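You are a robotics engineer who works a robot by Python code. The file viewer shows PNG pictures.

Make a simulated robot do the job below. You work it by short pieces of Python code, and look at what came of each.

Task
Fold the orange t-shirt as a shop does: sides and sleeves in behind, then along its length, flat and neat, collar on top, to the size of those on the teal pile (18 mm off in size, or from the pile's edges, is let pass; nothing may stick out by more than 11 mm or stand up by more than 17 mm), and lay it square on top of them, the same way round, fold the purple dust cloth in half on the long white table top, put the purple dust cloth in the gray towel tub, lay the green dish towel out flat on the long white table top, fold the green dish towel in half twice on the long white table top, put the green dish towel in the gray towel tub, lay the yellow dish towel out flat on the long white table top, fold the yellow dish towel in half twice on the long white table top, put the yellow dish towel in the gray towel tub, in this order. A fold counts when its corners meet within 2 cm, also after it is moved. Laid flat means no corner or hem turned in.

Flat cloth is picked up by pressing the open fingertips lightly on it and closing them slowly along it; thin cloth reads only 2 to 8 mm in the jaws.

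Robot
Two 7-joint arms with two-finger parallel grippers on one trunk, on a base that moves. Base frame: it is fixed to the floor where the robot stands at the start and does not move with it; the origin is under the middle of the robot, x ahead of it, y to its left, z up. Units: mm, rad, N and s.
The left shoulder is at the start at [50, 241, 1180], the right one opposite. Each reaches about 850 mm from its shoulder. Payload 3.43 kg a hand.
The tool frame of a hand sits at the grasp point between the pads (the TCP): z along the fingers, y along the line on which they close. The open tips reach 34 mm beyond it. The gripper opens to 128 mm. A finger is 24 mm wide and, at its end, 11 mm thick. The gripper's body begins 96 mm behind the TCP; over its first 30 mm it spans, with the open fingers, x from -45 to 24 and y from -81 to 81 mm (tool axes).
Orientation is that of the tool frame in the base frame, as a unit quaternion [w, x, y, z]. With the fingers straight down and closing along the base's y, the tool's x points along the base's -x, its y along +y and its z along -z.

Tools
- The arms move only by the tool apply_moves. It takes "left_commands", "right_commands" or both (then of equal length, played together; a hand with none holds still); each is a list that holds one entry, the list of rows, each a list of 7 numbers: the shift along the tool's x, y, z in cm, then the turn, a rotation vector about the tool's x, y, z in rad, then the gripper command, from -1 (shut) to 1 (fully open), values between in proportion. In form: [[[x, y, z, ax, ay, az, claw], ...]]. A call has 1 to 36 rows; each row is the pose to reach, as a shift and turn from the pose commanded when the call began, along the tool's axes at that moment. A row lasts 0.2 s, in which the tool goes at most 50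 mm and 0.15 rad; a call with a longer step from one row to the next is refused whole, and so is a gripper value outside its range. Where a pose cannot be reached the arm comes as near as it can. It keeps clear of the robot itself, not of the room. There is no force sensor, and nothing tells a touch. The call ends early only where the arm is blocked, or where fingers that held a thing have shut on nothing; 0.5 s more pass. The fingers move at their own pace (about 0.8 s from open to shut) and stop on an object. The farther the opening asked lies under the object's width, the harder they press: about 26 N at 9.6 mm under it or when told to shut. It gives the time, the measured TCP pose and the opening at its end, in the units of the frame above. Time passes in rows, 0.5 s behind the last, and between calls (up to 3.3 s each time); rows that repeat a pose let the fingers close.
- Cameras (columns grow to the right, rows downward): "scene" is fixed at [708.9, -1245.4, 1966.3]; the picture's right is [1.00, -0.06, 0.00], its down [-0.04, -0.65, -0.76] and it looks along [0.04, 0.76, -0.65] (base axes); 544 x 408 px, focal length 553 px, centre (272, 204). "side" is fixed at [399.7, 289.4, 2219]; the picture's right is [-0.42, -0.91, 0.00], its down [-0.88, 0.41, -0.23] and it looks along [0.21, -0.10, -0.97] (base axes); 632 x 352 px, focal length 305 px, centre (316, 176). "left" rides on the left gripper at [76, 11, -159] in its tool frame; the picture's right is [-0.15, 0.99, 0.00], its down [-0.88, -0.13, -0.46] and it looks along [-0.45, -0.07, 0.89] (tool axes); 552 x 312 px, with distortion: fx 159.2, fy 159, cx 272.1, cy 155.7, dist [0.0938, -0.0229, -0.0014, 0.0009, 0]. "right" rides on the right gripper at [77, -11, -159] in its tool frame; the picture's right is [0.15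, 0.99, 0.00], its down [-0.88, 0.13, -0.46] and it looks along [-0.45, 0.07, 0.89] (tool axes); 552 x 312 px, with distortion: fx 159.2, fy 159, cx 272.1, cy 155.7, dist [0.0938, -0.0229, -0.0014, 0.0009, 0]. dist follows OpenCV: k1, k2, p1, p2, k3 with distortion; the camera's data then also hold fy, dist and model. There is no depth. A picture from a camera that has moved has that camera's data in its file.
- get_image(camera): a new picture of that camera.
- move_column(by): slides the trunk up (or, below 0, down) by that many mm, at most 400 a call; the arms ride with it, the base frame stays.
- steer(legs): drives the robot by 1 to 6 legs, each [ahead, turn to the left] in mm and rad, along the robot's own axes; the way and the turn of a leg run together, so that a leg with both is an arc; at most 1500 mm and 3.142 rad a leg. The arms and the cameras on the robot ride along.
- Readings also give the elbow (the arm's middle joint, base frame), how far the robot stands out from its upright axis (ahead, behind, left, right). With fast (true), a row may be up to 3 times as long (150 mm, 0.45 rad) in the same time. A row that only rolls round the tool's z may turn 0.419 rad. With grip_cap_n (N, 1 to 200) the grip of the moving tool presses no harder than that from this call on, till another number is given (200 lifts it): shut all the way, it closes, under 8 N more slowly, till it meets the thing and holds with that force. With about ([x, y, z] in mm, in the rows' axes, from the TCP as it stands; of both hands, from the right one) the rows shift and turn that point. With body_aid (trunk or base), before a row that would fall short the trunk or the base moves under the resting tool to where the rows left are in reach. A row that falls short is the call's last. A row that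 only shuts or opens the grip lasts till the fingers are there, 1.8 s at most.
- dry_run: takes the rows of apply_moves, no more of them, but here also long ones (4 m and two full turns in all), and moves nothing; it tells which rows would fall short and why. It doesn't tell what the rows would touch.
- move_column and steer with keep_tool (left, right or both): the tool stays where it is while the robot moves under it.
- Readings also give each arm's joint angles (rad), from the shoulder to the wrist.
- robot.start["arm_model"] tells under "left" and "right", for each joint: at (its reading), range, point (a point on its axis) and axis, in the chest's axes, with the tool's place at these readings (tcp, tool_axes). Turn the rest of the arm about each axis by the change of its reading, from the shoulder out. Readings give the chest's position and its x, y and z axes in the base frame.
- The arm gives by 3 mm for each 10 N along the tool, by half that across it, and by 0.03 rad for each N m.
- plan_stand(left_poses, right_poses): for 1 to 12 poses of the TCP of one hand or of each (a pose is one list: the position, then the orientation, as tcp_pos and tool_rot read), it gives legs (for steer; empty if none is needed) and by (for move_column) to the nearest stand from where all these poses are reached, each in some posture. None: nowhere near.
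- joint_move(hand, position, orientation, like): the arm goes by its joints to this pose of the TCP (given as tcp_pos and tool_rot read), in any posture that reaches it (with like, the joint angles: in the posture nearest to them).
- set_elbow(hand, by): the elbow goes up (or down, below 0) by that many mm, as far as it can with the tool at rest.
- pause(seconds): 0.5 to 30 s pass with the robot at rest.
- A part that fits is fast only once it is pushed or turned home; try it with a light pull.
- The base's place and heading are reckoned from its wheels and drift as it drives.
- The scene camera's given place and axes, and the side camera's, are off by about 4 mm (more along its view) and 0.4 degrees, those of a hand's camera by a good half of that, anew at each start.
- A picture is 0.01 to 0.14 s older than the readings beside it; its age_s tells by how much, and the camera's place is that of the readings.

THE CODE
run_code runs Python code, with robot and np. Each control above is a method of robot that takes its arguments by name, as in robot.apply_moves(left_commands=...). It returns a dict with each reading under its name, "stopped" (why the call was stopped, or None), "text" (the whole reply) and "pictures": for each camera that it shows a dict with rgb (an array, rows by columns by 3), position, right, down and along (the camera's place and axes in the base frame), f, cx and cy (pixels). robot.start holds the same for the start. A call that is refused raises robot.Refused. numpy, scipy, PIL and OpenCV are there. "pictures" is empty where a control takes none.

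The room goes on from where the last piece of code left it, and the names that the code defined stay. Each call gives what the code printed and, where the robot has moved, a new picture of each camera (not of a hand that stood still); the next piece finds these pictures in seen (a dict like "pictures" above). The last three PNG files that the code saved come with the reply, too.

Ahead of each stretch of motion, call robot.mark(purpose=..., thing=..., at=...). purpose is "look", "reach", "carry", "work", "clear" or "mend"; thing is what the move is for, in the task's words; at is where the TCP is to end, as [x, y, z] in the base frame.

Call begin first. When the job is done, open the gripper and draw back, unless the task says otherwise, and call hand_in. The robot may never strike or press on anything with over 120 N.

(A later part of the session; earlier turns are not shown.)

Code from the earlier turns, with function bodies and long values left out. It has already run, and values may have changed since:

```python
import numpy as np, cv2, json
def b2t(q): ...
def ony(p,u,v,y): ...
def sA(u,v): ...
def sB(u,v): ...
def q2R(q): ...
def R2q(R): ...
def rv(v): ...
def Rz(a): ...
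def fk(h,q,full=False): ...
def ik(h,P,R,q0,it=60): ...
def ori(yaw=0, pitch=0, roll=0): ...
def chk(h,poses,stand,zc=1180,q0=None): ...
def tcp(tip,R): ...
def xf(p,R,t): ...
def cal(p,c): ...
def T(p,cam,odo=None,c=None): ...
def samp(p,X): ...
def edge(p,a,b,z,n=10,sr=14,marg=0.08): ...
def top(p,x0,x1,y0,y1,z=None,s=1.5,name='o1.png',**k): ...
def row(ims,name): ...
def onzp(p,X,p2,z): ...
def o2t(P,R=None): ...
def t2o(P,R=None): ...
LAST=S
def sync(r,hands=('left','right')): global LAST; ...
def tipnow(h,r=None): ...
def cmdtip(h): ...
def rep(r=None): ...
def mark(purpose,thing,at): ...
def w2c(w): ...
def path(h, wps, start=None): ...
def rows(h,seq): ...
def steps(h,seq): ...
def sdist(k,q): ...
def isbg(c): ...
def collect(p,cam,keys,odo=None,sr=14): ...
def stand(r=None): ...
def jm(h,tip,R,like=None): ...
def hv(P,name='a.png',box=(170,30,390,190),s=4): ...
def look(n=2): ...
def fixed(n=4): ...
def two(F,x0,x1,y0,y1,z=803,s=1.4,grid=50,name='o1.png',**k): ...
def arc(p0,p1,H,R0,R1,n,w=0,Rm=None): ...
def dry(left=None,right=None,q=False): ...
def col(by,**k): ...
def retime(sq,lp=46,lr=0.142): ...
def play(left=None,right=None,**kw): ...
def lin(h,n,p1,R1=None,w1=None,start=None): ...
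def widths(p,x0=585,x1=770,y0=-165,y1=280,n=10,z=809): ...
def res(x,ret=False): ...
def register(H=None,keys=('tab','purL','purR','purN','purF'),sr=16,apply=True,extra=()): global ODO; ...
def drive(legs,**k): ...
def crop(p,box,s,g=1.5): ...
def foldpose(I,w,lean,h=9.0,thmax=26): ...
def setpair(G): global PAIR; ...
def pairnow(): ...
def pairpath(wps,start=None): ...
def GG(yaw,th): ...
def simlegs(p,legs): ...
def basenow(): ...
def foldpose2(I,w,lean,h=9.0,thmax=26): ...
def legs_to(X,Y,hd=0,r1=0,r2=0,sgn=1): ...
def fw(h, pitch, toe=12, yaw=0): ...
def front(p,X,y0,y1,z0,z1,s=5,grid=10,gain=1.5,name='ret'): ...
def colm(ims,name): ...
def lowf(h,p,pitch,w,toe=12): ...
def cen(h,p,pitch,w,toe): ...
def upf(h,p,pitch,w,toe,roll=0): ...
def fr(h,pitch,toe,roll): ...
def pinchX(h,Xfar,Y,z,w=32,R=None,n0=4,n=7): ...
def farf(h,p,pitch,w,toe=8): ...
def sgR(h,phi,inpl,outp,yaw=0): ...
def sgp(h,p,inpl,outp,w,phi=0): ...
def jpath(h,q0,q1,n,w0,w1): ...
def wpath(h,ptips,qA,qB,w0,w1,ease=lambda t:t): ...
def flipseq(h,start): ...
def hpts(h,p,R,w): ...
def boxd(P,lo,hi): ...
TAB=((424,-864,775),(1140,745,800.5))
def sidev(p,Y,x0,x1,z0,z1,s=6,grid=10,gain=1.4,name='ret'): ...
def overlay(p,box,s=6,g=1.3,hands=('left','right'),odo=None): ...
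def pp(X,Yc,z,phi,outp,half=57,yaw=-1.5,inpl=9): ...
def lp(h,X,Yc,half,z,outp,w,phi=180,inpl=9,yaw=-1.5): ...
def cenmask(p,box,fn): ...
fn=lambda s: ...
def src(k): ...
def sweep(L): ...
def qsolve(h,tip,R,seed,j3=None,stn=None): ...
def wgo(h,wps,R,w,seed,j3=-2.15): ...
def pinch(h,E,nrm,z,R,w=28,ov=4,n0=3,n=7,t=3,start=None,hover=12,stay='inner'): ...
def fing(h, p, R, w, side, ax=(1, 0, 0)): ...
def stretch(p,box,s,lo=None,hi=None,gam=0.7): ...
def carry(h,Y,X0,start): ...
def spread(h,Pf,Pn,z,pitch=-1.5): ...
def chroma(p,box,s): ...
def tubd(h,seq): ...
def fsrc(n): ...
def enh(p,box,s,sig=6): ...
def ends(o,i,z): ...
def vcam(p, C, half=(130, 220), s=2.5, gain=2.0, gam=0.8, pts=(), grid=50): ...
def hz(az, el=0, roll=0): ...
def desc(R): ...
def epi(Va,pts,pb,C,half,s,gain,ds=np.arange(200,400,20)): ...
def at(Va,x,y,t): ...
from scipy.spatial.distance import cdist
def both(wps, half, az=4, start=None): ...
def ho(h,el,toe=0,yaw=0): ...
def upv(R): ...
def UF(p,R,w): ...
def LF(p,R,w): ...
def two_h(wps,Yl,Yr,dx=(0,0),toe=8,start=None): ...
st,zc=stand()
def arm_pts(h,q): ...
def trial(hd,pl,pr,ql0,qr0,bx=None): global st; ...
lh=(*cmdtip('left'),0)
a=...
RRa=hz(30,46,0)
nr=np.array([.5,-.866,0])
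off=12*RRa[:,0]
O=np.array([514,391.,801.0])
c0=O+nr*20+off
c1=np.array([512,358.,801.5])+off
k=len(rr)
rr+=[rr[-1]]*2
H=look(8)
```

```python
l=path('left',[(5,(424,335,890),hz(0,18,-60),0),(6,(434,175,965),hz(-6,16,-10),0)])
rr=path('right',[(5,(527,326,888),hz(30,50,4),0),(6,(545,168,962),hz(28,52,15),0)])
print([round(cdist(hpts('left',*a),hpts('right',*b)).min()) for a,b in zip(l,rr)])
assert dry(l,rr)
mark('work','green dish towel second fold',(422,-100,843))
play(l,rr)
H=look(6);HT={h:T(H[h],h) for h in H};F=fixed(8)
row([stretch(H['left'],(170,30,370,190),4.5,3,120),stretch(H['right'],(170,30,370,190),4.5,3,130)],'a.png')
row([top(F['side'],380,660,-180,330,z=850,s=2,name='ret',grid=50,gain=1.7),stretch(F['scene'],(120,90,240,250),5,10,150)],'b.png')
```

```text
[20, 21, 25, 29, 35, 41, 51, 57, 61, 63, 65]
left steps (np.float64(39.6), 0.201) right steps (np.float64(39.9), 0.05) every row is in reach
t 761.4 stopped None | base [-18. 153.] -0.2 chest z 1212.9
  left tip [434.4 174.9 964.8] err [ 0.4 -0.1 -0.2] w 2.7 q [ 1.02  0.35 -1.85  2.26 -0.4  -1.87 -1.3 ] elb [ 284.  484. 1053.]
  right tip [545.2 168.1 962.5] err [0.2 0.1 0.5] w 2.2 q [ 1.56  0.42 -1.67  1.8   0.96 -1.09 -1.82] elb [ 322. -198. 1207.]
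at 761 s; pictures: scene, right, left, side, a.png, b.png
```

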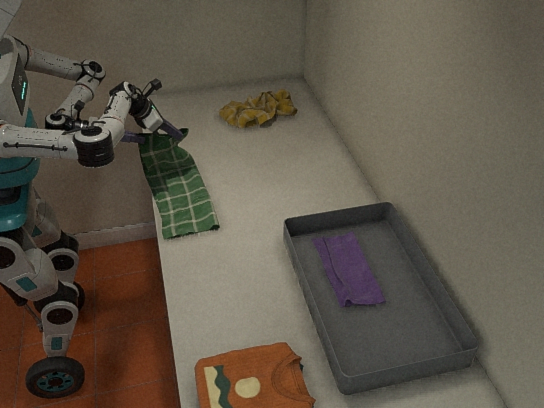

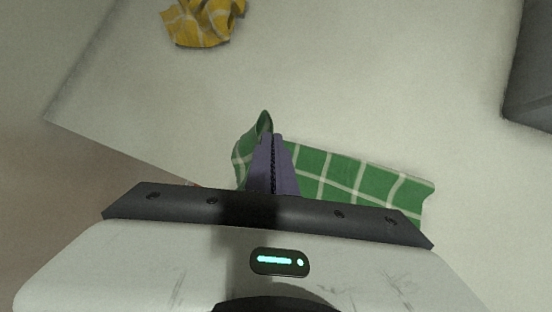

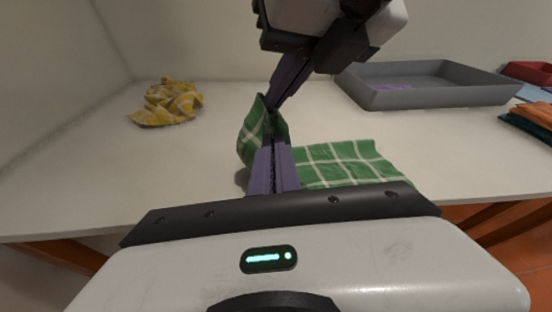

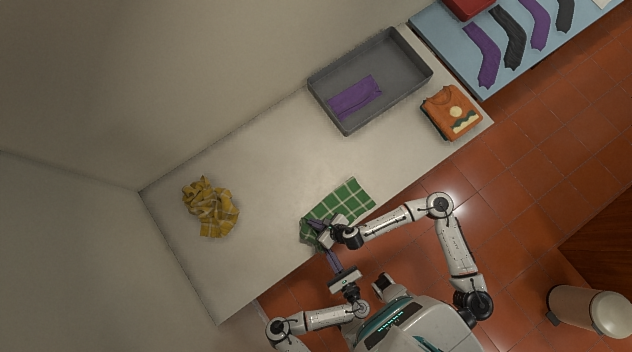

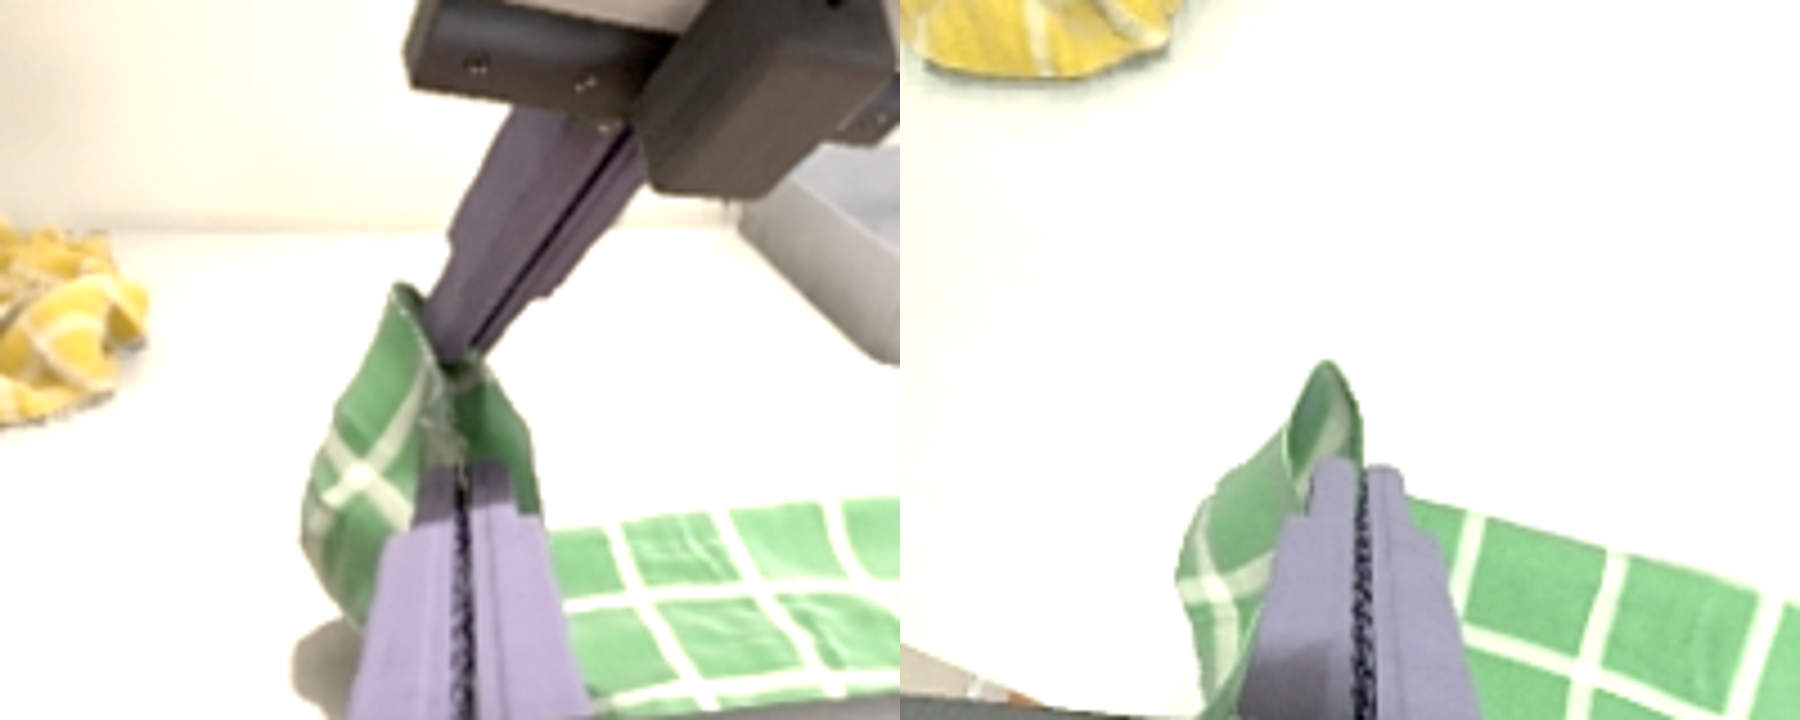

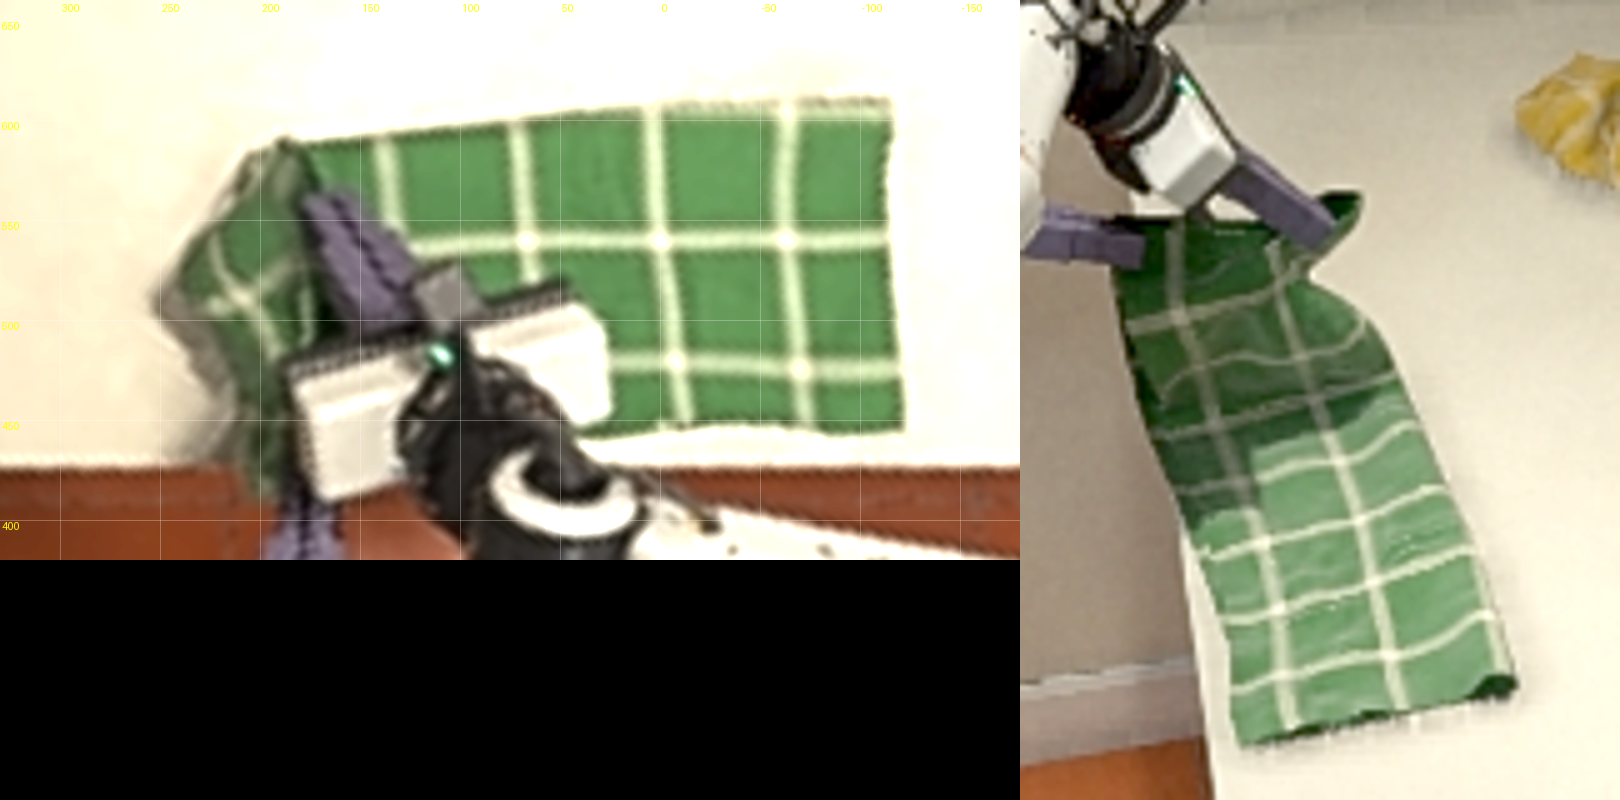

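```python
l=path('left',[(4,(442,55,990),hz(-14,20,25),0),(3,(447,-30,955),hz(-20,24,52),0),(3,(451,-88,892),hz(-25,27,72),0),(3,(453,-110,842),hz(-27,28,80),0)])
rr=path('right',[(4,(553,52,988),hz(33,50,25),0),(3,(558,-30,955),hz(38,47,35),0),(3,(562,-88,895),hz(43,44,44),0),(3,(564,-110,848),hz(45,43,48),0)])
print([round(cdist(hpts('left',*a),hpts('right',*b)).min()) for a,b in zip(l,rr)],round(float(boxd(hpts('right',*rr[-1]),*TAB))))
assert dry(l+path('left',[(2,(453,-116,824),None,0)],start=l[-1]),rr)
play(l,rr)
H=look(6);HT={h:T(H[h],h) for h in H};F=fixed(8)
row([stretch(H['left'],(190,50,370,190),5,3,120),stretch(H['right'],(190,50,370,190),5,3,130)],'a.png')
row([top(F['side'],380,660,-200,200,z=815,s=2.4,name='ret',grid=50,gain=1.7),stretch(F['scene'],(130,150,240,250),7,10,150)],'b.png')
```

```text
[66, 66, 65, 64, 63, 62, 62, 63, 61, 60, 60, 61, 61] 36
left steps (np.float64(39.3), 0.22) right steps (np.float64(39.8), 0.047) left hand would fall short: row 12, 13, 14, 15 (row 12: the arm would meet the robot's body; short by 21.0 mm and 0.052 rad; no clear posture reaches the last pose from here; it does with the base -100.0 mm ahead and 0.0 to the left and the trunk moved by -150.0; it does with the tool turned by [-0.122, 0.0, -0.227] rad about the base axes; with body_aid the robot looks for a place from which the rows are in reach)
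Traceback (most recent call last):
  File "code289", line 4, in <module>
    assert dry(l+path('left',[(2,(453,-116,824),None,0)],start=l[-1]),rr)
           ~~~^^^^^^^^^^^^^^^^^^^^^^^^^^^^^^^^^^^^^^^^^^^^^^^^^^^^^^^^^^^
AssertionError
at 761 s; pictures: scene, side
```

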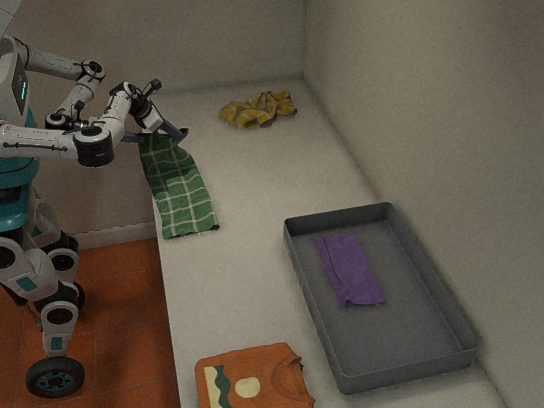

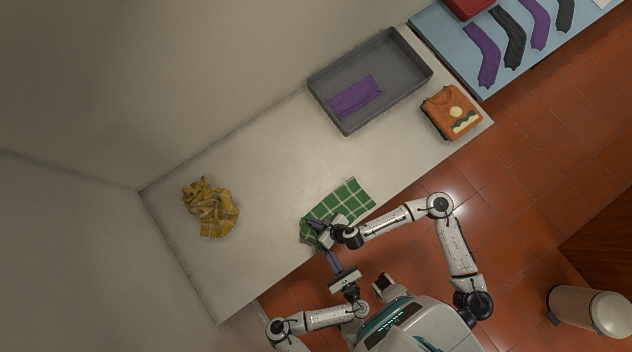

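```python
drive([[0,-0.30]])
st,zc=stand()
l=path('left',[(4,(445,-25,952),hz(-20,22,38),0),(3,(451,-85,892),hz(-20,26,68),0),(3,(453,-108,845),hz(-20,28,80),0)])
rr=path('right',[(4,(553,-38,955),hz(26,48,30),0),(3,(562,-88,895),hz(38,45,42),0),(3,(564,-108,850),hz(43,43,48),0)])
print([round(cdist(hpts('left',*a),hpts('right',*b)).min()) for a,b in zip(l,rr)],round(float(boxd(hpts('right',*rr[-1]),*TAB))))
print(dry(l+path('left',[(2,(453,-116,824),None,0),(2,(425,-108,835),None,60)],start=l[-1]),rr))
F=fixed(6)
row([overlay(F['side'],(290,180,400,290),7),overlay(F['scene'],(90,110,230,230),6.4)],'a.png')
```

```text
t 762.9 stopped None | base [-18. 154.] -17.7 chest z 1212.9
  left tip [421.6  39.8 964.4] err [0. 0. 0.] w 2.7 q [ 1.02  0.36 -1.85  2.26 -0.4  -1.86 -1.3 ] elb [ 369.  379. 1053.]
  right tip [524.7  -0.2 962.7] err [0. 0. 0.] w 2.2 q [ 1.56  0.42 -1.67  1.8   0.96 -1.09 -1.82] elb [ 202. -283. 1207.]
[66, 65, 64, 65, 63, 59, 57, 57, 57, 58] 38
left steps (np.float64(32.3), 0.273) right steps (np.float64(32.6), 0.064) every row is in reach
True
at 763 s; pictures: scene, right, left, side, a.png
```

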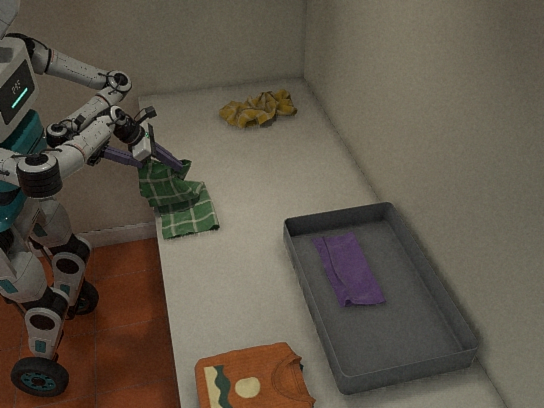

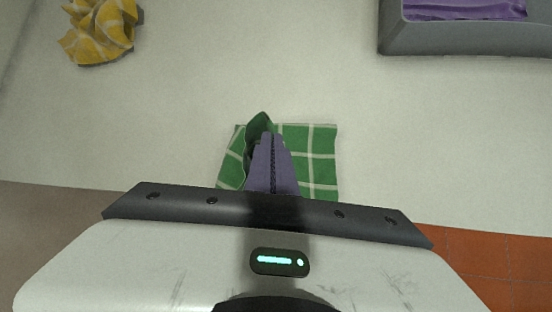

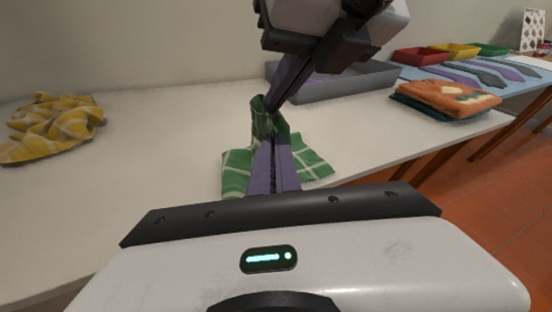

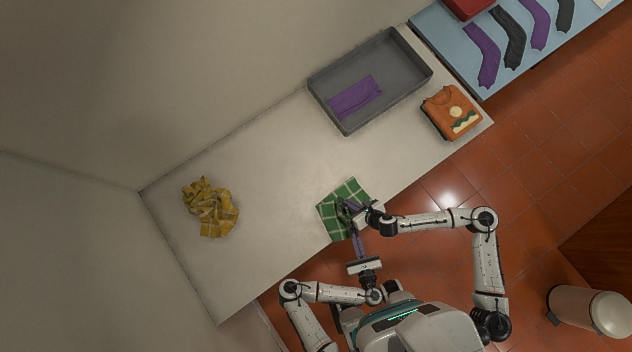

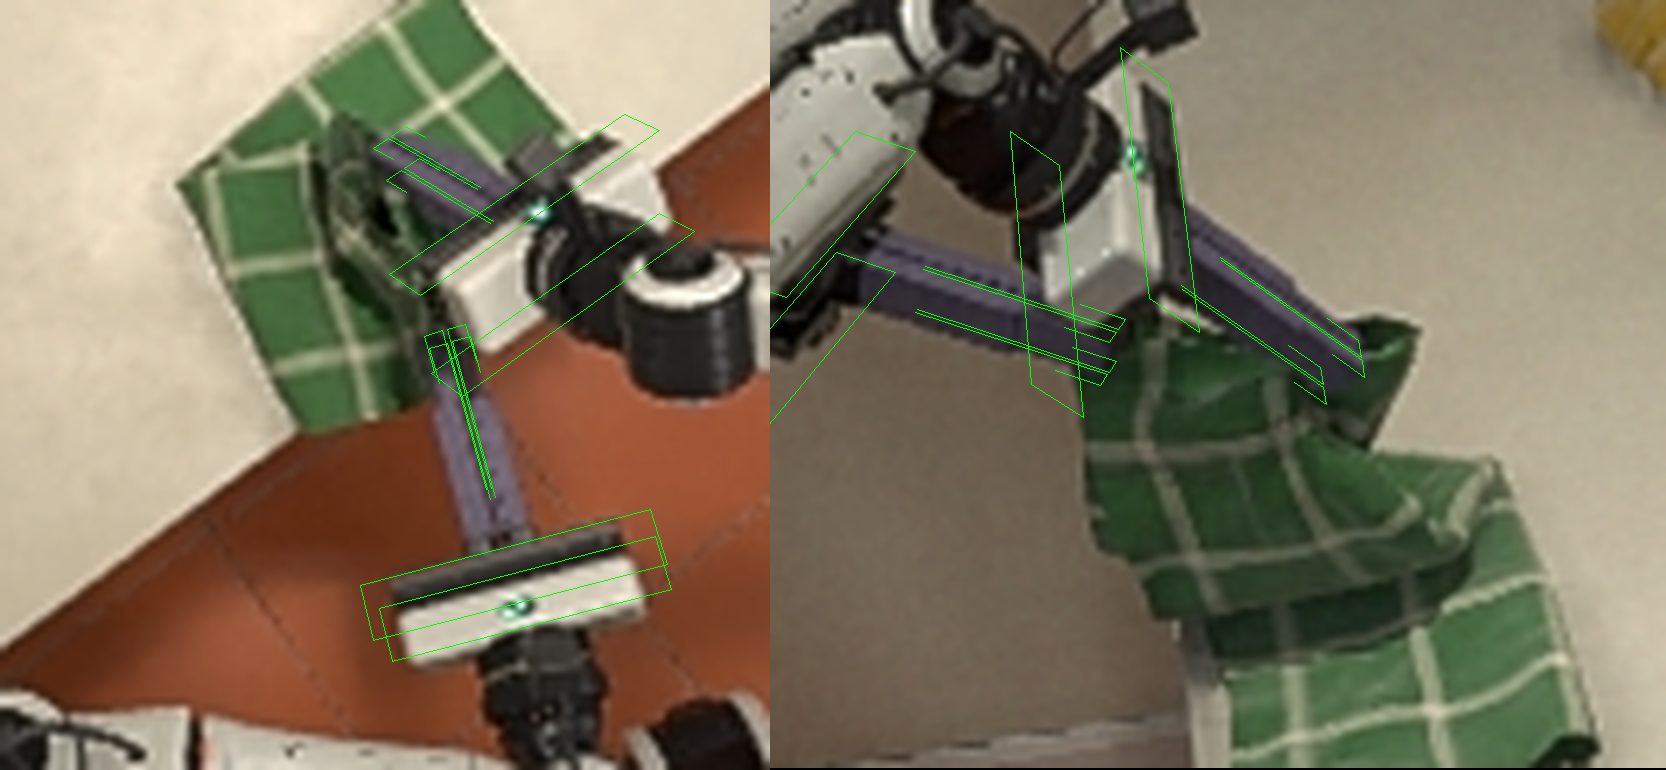

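```python
play(l,rr)
H=look(6);HT={h:T(H[h],h) for h in H};F=fixed(8)
row([stretch(H['left'],(190,50,370,190),5,3,120),stretch(H['right'],(190,50,370,190),5,3,130)],'a.png')
row([top(F['side'],380,660,-200,200,z=815,s=2.4,name='ret',grid=50,gain=1.7),stretch(F['scene'],(130,150,240,250),7,10,150)],'b.png')
```

```text
t 766.5 stopped None | base [-18. 154.] -17.7 chest z 1212.7
  left tip [ 453.4 -108.   845.3] err [0.4 0.  0.3] w 2.7 q [ 1.26 -0.19 -2.09  1.47  0.23 -1.52 -2.47] elb [ 351.  211. 1111.]
  right tip [ 563.4 -108.8  849.5] err [-0.6 -0.8 -0.5] w 2.2 q [ 1.07  0.61 -1.32  1.25  1.71 -0.69 -3.01] elb [ 132. -317. 1091.]
at 767 s; pictures: scene, right, left, side, a.png, b.png
```

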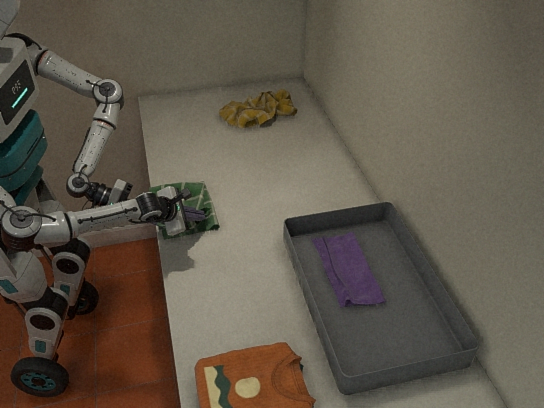

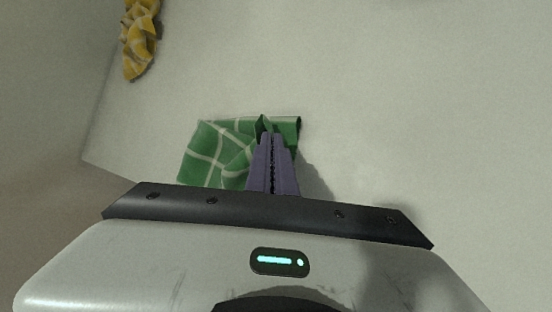

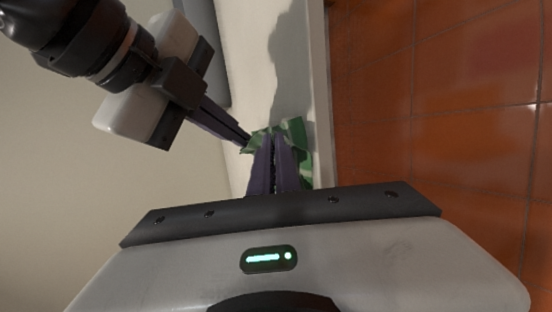

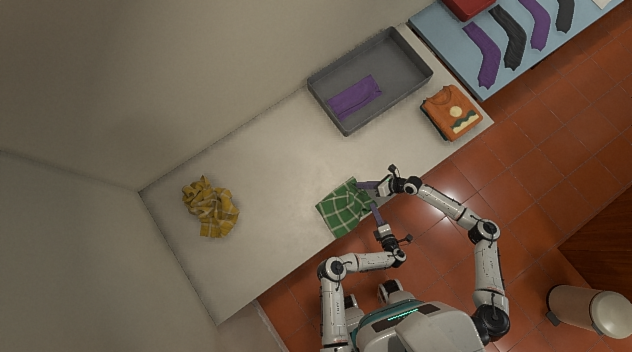

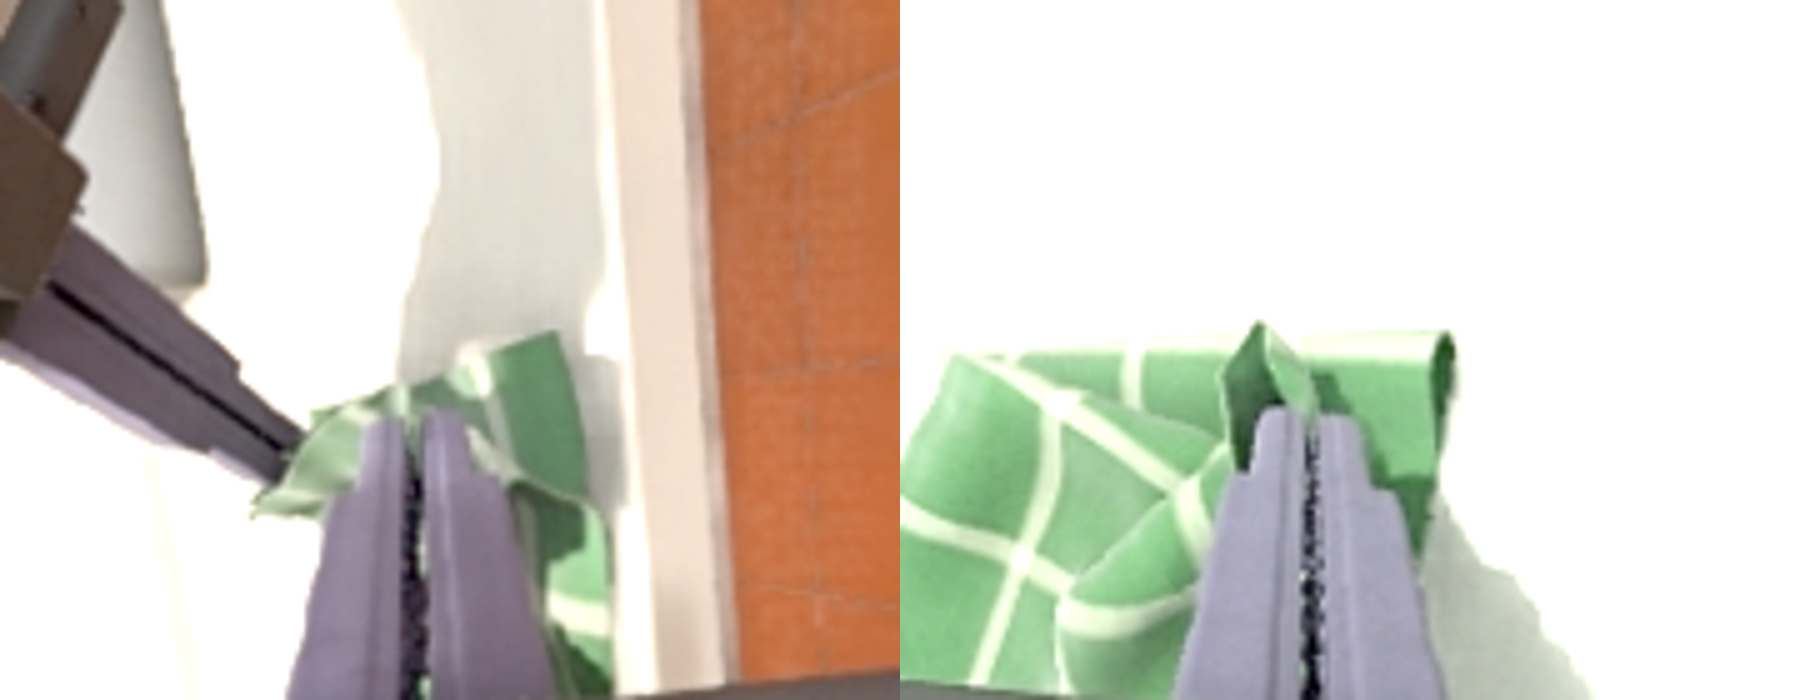

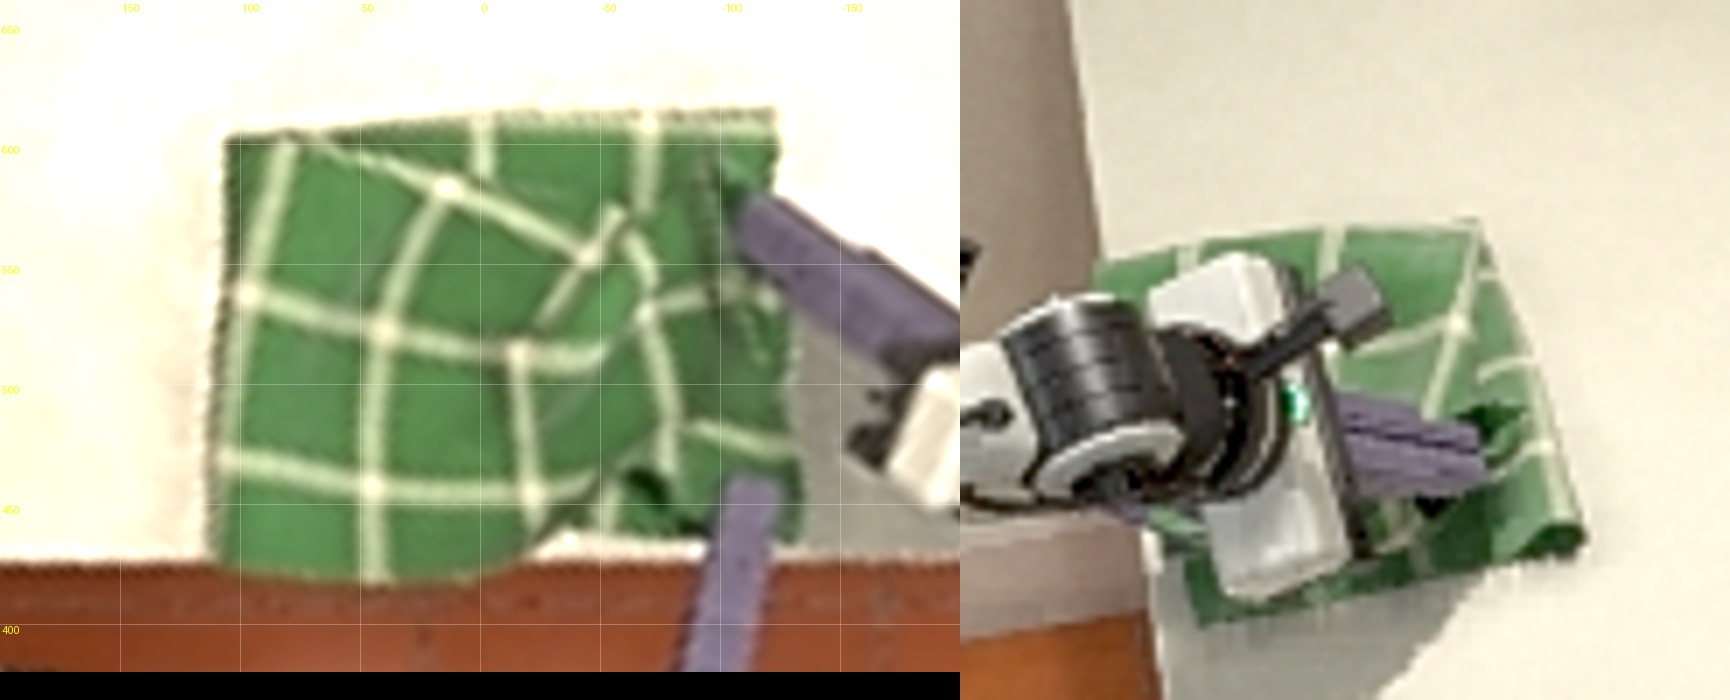

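```python
l=path('left',[(4,(452,-60,950),hz(-20,26,55),0),(4,(450,40,1030),hz(-18,24,25),0),(3,(448,125,1046),hz(-16,24,0),0),(3,(447,178,1030),hz(-15,24,-10),0)])
rr=path('right',[(4,(565,-60,955),hz(32,46,36),0),(4,(564,40,1036),hz(24,50,22),0),(3,(562,125,1052),hz(18,54,8),0),(3,(560,178,1036),hz(16,54,0),0)])
print([round(cdist(hpts('left',*a),hpts('right',*b)).min()) for a,b in zip(l,rr)])
assert dry(l,rr)
mark('mend','green dish towel second fold',(418,186,1044))
play(l,rr)
H=look(6);HT={h:T(H[h],h) for h in H};F=fixed(8)
row([stretch(H['left'],(170,30,370,190),4.5,3,120),stretch(H['right'],(170,30,370,190),4.5,3,130)],'a.png')
row([top(F['side'],380,660,-200,260,z=805,s=2.2,name='ret',grid=50,gain=1.7),stretch(F['scene'],(120,80,240,250),5,10,150)],'b.png')
```

```text
[57, 55, 54, 54, 57, 61, 64, 66, 66, 66, 60, 52, 47, 45]
left steps (np.float64(37.7), 0.166) right steps (np.float64(39.0), 0.068) left hand would fall short: row 11, 12, 13, 14 (row 11: joint 4, 6 at its end (1 is at the shoulder); short by 16.0 mm and 0.07 rad; the last pose is in reach with the trunk moved by -250.0 mm; with body_aid the robot looks for a place from which the rows are in reach)
Traceback (most recent call last):
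  File "code292", line 4, in <module>
    assert dry(l,rr)
           ~~~^^^^^^
AssertionError
at 767 s; pictures: scene, side
```

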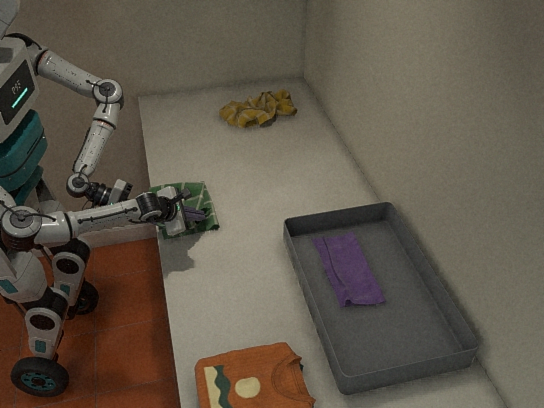

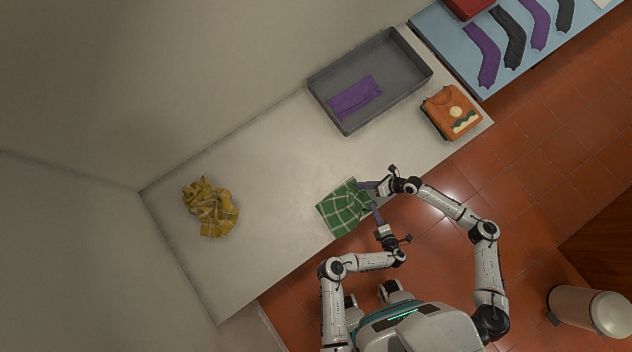

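```python
for n in ['hz','ho','path','lin','play','dry','chk','stand','look','fixed','top','vcam','cmdtip','rep','UF','LF','fing','two_h','wgo','pinch','col','drive','legs_to','mark','sidev','epi','tri','onz','two','row','stretch','overlay','edge','T']:
    try:
        print(fsrc(n)); print()
    except Exception as e:
        print(n,'ERR',e)
```

```text
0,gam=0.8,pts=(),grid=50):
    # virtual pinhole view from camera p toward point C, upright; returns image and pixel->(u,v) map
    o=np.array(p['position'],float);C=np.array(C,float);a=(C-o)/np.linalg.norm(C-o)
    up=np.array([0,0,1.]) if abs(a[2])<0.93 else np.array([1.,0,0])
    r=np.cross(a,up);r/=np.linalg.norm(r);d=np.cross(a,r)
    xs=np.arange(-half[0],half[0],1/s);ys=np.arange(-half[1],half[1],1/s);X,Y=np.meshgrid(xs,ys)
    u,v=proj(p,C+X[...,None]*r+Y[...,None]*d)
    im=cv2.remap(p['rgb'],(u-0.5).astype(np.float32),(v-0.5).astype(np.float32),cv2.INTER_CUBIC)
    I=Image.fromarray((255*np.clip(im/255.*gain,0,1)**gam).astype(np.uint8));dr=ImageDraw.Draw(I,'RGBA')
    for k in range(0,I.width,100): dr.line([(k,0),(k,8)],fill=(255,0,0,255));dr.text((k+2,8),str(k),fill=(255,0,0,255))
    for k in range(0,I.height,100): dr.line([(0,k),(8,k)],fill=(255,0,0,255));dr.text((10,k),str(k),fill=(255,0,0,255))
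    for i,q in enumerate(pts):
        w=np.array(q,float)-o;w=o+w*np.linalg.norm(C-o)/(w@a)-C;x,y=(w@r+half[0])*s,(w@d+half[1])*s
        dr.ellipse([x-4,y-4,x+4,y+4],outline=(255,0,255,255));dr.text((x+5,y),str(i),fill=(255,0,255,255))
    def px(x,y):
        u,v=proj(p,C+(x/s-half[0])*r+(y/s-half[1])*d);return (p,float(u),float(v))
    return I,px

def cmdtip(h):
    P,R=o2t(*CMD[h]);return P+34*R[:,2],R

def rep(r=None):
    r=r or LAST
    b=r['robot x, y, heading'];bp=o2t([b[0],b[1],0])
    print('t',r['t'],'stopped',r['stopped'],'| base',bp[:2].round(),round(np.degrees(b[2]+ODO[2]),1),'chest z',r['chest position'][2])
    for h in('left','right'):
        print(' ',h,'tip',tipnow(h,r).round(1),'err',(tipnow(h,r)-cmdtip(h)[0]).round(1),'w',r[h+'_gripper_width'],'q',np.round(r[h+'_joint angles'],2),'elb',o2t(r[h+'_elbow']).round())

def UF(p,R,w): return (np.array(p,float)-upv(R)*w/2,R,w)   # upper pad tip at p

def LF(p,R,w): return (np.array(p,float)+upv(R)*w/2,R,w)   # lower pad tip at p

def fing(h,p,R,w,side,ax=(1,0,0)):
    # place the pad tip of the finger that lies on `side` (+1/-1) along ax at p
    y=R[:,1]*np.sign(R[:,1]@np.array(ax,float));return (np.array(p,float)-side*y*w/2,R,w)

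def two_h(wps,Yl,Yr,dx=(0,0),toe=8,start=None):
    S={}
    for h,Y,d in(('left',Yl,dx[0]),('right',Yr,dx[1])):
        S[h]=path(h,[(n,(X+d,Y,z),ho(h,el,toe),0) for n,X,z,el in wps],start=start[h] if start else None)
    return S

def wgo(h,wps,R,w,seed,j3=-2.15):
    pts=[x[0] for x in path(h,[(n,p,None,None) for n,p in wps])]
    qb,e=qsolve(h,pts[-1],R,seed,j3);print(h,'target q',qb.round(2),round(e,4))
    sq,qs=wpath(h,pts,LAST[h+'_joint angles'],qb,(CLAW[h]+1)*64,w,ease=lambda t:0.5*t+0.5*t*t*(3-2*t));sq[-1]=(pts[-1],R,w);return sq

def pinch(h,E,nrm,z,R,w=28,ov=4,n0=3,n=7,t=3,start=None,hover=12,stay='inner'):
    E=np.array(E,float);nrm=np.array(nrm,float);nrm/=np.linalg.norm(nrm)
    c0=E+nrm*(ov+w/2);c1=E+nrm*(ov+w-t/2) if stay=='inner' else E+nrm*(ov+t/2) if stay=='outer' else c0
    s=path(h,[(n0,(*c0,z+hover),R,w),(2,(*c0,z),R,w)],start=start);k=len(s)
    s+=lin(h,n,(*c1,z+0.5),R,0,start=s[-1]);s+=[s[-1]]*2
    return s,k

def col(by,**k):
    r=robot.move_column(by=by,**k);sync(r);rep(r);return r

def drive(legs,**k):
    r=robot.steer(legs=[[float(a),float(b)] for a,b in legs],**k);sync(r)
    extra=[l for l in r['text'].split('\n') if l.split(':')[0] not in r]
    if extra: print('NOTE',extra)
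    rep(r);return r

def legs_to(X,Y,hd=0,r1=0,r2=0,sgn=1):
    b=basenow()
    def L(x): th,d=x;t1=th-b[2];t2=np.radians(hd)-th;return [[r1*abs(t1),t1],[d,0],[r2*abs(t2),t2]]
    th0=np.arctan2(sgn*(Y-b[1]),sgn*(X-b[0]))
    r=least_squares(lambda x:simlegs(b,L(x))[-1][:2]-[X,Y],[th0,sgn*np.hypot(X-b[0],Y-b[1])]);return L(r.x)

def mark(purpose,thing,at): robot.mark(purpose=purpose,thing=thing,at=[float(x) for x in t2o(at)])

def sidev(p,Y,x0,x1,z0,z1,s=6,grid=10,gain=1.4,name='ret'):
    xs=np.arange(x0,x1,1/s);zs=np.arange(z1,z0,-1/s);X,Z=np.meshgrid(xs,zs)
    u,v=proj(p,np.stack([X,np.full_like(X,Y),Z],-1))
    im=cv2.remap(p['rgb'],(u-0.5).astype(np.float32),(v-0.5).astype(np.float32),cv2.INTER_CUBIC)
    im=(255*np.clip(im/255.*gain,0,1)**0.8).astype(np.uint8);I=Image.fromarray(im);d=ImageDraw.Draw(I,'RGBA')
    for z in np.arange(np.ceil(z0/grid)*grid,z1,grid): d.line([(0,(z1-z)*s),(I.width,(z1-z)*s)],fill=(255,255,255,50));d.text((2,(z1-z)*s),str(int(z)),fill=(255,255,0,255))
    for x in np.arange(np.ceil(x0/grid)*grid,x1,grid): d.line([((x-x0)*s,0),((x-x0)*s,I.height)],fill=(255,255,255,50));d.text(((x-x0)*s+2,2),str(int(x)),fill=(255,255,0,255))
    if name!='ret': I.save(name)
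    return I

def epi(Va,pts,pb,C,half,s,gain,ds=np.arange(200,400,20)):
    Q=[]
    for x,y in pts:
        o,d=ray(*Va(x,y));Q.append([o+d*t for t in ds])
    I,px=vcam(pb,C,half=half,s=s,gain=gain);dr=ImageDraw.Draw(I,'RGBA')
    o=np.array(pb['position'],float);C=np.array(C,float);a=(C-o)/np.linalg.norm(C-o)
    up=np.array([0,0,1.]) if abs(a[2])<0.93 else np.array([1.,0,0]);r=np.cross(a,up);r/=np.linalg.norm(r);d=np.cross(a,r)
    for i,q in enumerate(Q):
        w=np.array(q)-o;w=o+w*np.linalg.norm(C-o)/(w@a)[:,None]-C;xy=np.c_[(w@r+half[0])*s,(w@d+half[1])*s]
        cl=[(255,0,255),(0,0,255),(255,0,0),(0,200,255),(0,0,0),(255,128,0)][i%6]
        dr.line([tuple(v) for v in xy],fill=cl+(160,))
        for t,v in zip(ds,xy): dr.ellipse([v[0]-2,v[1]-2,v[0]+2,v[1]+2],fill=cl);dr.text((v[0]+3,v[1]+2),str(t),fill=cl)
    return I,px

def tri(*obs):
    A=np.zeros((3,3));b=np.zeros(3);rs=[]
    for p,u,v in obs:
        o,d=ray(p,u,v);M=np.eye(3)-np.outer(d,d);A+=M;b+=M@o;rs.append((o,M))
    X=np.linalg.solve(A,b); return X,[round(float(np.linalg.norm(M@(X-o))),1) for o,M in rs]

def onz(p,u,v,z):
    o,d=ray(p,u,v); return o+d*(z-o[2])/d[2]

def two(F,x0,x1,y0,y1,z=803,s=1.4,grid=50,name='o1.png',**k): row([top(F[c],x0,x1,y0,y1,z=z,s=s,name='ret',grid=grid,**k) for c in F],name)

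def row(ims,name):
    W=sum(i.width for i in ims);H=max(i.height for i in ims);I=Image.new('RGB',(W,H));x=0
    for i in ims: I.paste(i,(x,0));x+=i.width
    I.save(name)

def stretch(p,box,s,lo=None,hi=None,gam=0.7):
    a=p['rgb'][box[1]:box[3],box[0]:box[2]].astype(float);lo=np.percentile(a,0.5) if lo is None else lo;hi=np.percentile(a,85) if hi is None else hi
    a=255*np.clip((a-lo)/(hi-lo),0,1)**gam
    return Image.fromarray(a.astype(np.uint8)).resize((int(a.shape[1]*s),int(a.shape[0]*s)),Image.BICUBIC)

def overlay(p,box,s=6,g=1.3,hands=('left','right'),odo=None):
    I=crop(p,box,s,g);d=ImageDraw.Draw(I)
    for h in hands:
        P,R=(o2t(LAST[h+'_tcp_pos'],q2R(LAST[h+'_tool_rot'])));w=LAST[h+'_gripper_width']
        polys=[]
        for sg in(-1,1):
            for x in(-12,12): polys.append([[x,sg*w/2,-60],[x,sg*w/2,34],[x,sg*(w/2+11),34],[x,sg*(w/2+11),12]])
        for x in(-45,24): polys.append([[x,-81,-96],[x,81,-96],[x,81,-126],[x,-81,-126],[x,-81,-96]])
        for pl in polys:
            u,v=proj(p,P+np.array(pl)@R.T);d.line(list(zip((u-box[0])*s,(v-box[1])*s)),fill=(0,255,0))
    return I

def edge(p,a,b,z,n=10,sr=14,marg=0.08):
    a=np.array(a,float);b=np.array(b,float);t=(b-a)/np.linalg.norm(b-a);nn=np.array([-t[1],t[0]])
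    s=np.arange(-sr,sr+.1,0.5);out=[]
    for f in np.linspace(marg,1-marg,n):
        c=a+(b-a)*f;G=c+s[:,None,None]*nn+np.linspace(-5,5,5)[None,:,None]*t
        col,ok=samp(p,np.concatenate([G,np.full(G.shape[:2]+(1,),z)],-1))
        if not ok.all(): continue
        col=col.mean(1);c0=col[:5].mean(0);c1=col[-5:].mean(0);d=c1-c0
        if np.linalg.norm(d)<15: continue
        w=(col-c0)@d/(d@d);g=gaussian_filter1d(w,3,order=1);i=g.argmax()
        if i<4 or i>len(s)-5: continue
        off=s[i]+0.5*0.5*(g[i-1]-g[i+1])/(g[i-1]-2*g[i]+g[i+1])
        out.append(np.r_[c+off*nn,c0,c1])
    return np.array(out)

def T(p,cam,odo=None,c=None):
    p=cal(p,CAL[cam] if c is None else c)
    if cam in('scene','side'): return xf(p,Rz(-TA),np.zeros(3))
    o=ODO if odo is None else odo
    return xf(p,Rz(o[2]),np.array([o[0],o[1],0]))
at 767 s; pictures: none, as the robot has not moved
```

```python
for n in ['hz','ho','path','lin','play','dry','chk','stand','look','fixed','top','qsolve','tcp','sweep']:
    try:
        print(fsrc(n)); print()
    except Exception as e:
        print(n,'ERR',e)
```

```text
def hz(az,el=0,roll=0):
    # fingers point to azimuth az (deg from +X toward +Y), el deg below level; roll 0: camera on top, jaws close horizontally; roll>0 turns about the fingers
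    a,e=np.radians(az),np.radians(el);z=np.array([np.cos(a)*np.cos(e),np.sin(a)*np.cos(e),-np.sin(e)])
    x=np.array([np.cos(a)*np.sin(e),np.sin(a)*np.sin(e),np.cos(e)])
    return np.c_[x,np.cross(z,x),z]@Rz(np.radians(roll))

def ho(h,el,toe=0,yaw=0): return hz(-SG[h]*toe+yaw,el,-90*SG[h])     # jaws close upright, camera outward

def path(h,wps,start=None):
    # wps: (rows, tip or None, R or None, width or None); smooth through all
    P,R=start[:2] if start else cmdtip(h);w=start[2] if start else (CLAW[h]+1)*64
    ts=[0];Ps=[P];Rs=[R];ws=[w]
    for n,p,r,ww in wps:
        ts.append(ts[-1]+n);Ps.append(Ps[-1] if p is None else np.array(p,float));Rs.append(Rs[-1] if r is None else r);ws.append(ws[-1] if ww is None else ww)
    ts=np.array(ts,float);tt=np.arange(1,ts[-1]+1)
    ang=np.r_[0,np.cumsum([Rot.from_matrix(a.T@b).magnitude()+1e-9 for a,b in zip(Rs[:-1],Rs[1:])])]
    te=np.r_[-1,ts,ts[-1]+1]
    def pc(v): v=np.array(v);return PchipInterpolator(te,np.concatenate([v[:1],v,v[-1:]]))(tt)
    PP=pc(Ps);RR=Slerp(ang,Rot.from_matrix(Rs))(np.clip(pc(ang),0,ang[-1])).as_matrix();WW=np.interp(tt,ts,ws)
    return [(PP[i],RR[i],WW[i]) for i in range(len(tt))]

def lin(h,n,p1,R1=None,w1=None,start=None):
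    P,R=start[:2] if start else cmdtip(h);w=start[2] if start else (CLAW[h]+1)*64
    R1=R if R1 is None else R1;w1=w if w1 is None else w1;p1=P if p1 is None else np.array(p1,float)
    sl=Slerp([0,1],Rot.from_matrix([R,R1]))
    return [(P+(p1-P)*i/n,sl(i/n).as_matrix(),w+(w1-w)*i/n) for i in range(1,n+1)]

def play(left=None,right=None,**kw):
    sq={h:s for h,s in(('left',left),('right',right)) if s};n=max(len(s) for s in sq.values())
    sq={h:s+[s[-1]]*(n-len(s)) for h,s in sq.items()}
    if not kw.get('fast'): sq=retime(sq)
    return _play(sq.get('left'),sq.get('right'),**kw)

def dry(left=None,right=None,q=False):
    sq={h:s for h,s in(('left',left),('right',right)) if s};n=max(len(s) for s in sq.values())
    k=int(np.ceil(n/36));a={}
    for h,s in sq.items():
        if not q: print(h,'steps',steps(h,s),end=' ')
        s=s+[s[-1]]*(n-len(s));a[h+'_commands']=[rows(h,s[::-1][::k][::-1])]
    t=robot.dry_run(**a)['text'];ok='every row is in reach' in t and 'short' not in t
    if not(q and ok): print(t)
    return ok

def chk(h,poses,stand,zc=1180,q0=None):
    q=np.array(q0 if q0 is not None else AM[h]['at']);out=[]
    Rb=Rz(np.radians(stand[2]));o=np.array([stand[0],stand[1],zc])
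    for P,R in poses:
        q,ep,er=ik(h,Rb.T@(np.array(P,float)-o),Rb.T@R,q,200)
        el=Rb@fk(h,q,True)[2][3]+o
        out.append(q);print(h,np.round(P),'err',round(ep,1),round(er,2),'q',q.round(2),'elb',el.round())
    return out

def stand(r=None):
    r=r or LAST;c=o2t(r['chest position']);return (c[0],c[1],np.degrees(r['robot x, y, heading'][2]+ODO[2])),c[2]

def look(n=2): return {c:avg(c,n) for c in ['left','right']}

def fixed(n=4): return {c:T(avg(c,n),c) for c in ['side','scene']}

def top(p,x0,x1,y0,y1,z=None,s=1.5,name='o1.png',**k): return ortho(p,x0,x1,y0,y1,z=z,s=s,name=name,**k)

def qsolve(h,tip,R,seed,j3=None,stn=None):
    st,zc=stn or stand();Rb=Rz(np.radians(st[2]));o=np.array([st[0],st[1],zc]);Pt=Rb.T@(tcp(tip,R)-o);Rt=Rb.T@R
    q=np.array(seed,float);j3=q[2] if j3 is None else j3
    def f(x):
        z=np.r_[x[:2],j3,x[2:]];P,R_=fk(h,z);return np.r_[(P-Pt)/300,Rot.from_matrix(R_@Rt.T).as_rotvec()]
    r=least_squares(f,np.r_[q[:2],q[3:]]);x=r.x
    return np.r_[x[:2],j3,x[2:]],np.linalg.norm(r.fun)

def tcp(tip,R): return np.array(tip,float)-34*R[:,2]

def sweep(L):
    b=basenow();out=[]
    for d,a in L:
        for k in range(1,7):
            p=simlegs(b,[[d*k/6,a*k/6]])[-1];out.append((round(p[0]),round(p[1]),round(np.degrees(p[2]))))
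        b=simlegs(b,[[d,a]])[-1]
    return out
at 767 s; pictures: none, as the robot has not moved
```

```python
rep()
F=fixed(4)
two(F,380,800,-250,450,z=810,s=1.3,name='o1.png')
row([stretch(F['scene'],(60,60,340,280),3.2)],'o2.png')
PL=robot.get_image(camera='left');PR=robot.get_image(camera='right')
print(PL.keys())
```

```text
t 766.5 stopped None | base [-18. 154.] -17.7 chest z 1212.7
  left tip [ 453.4 -108.   845.3] err [0.4 0.  0.3] w 2.7 q [ 1.26 -0.19 -2.09  1.47  0.23 -1.52 -2.47] elb [ 351.  211. 1111.]
  right tip [ 563.4 -108.8  849.5] err [-0.6 -0.8 -0.5] w 2.2 q [ 1.07  0.61 -1.32  1.25  1.71 -0.69 -3.01] elb [ 132. -317. 1091.]
dict_keys(['stopped', 'text', 'taken', 'pictures'])
at 767 s; pictures: o1.png, o2.png
```

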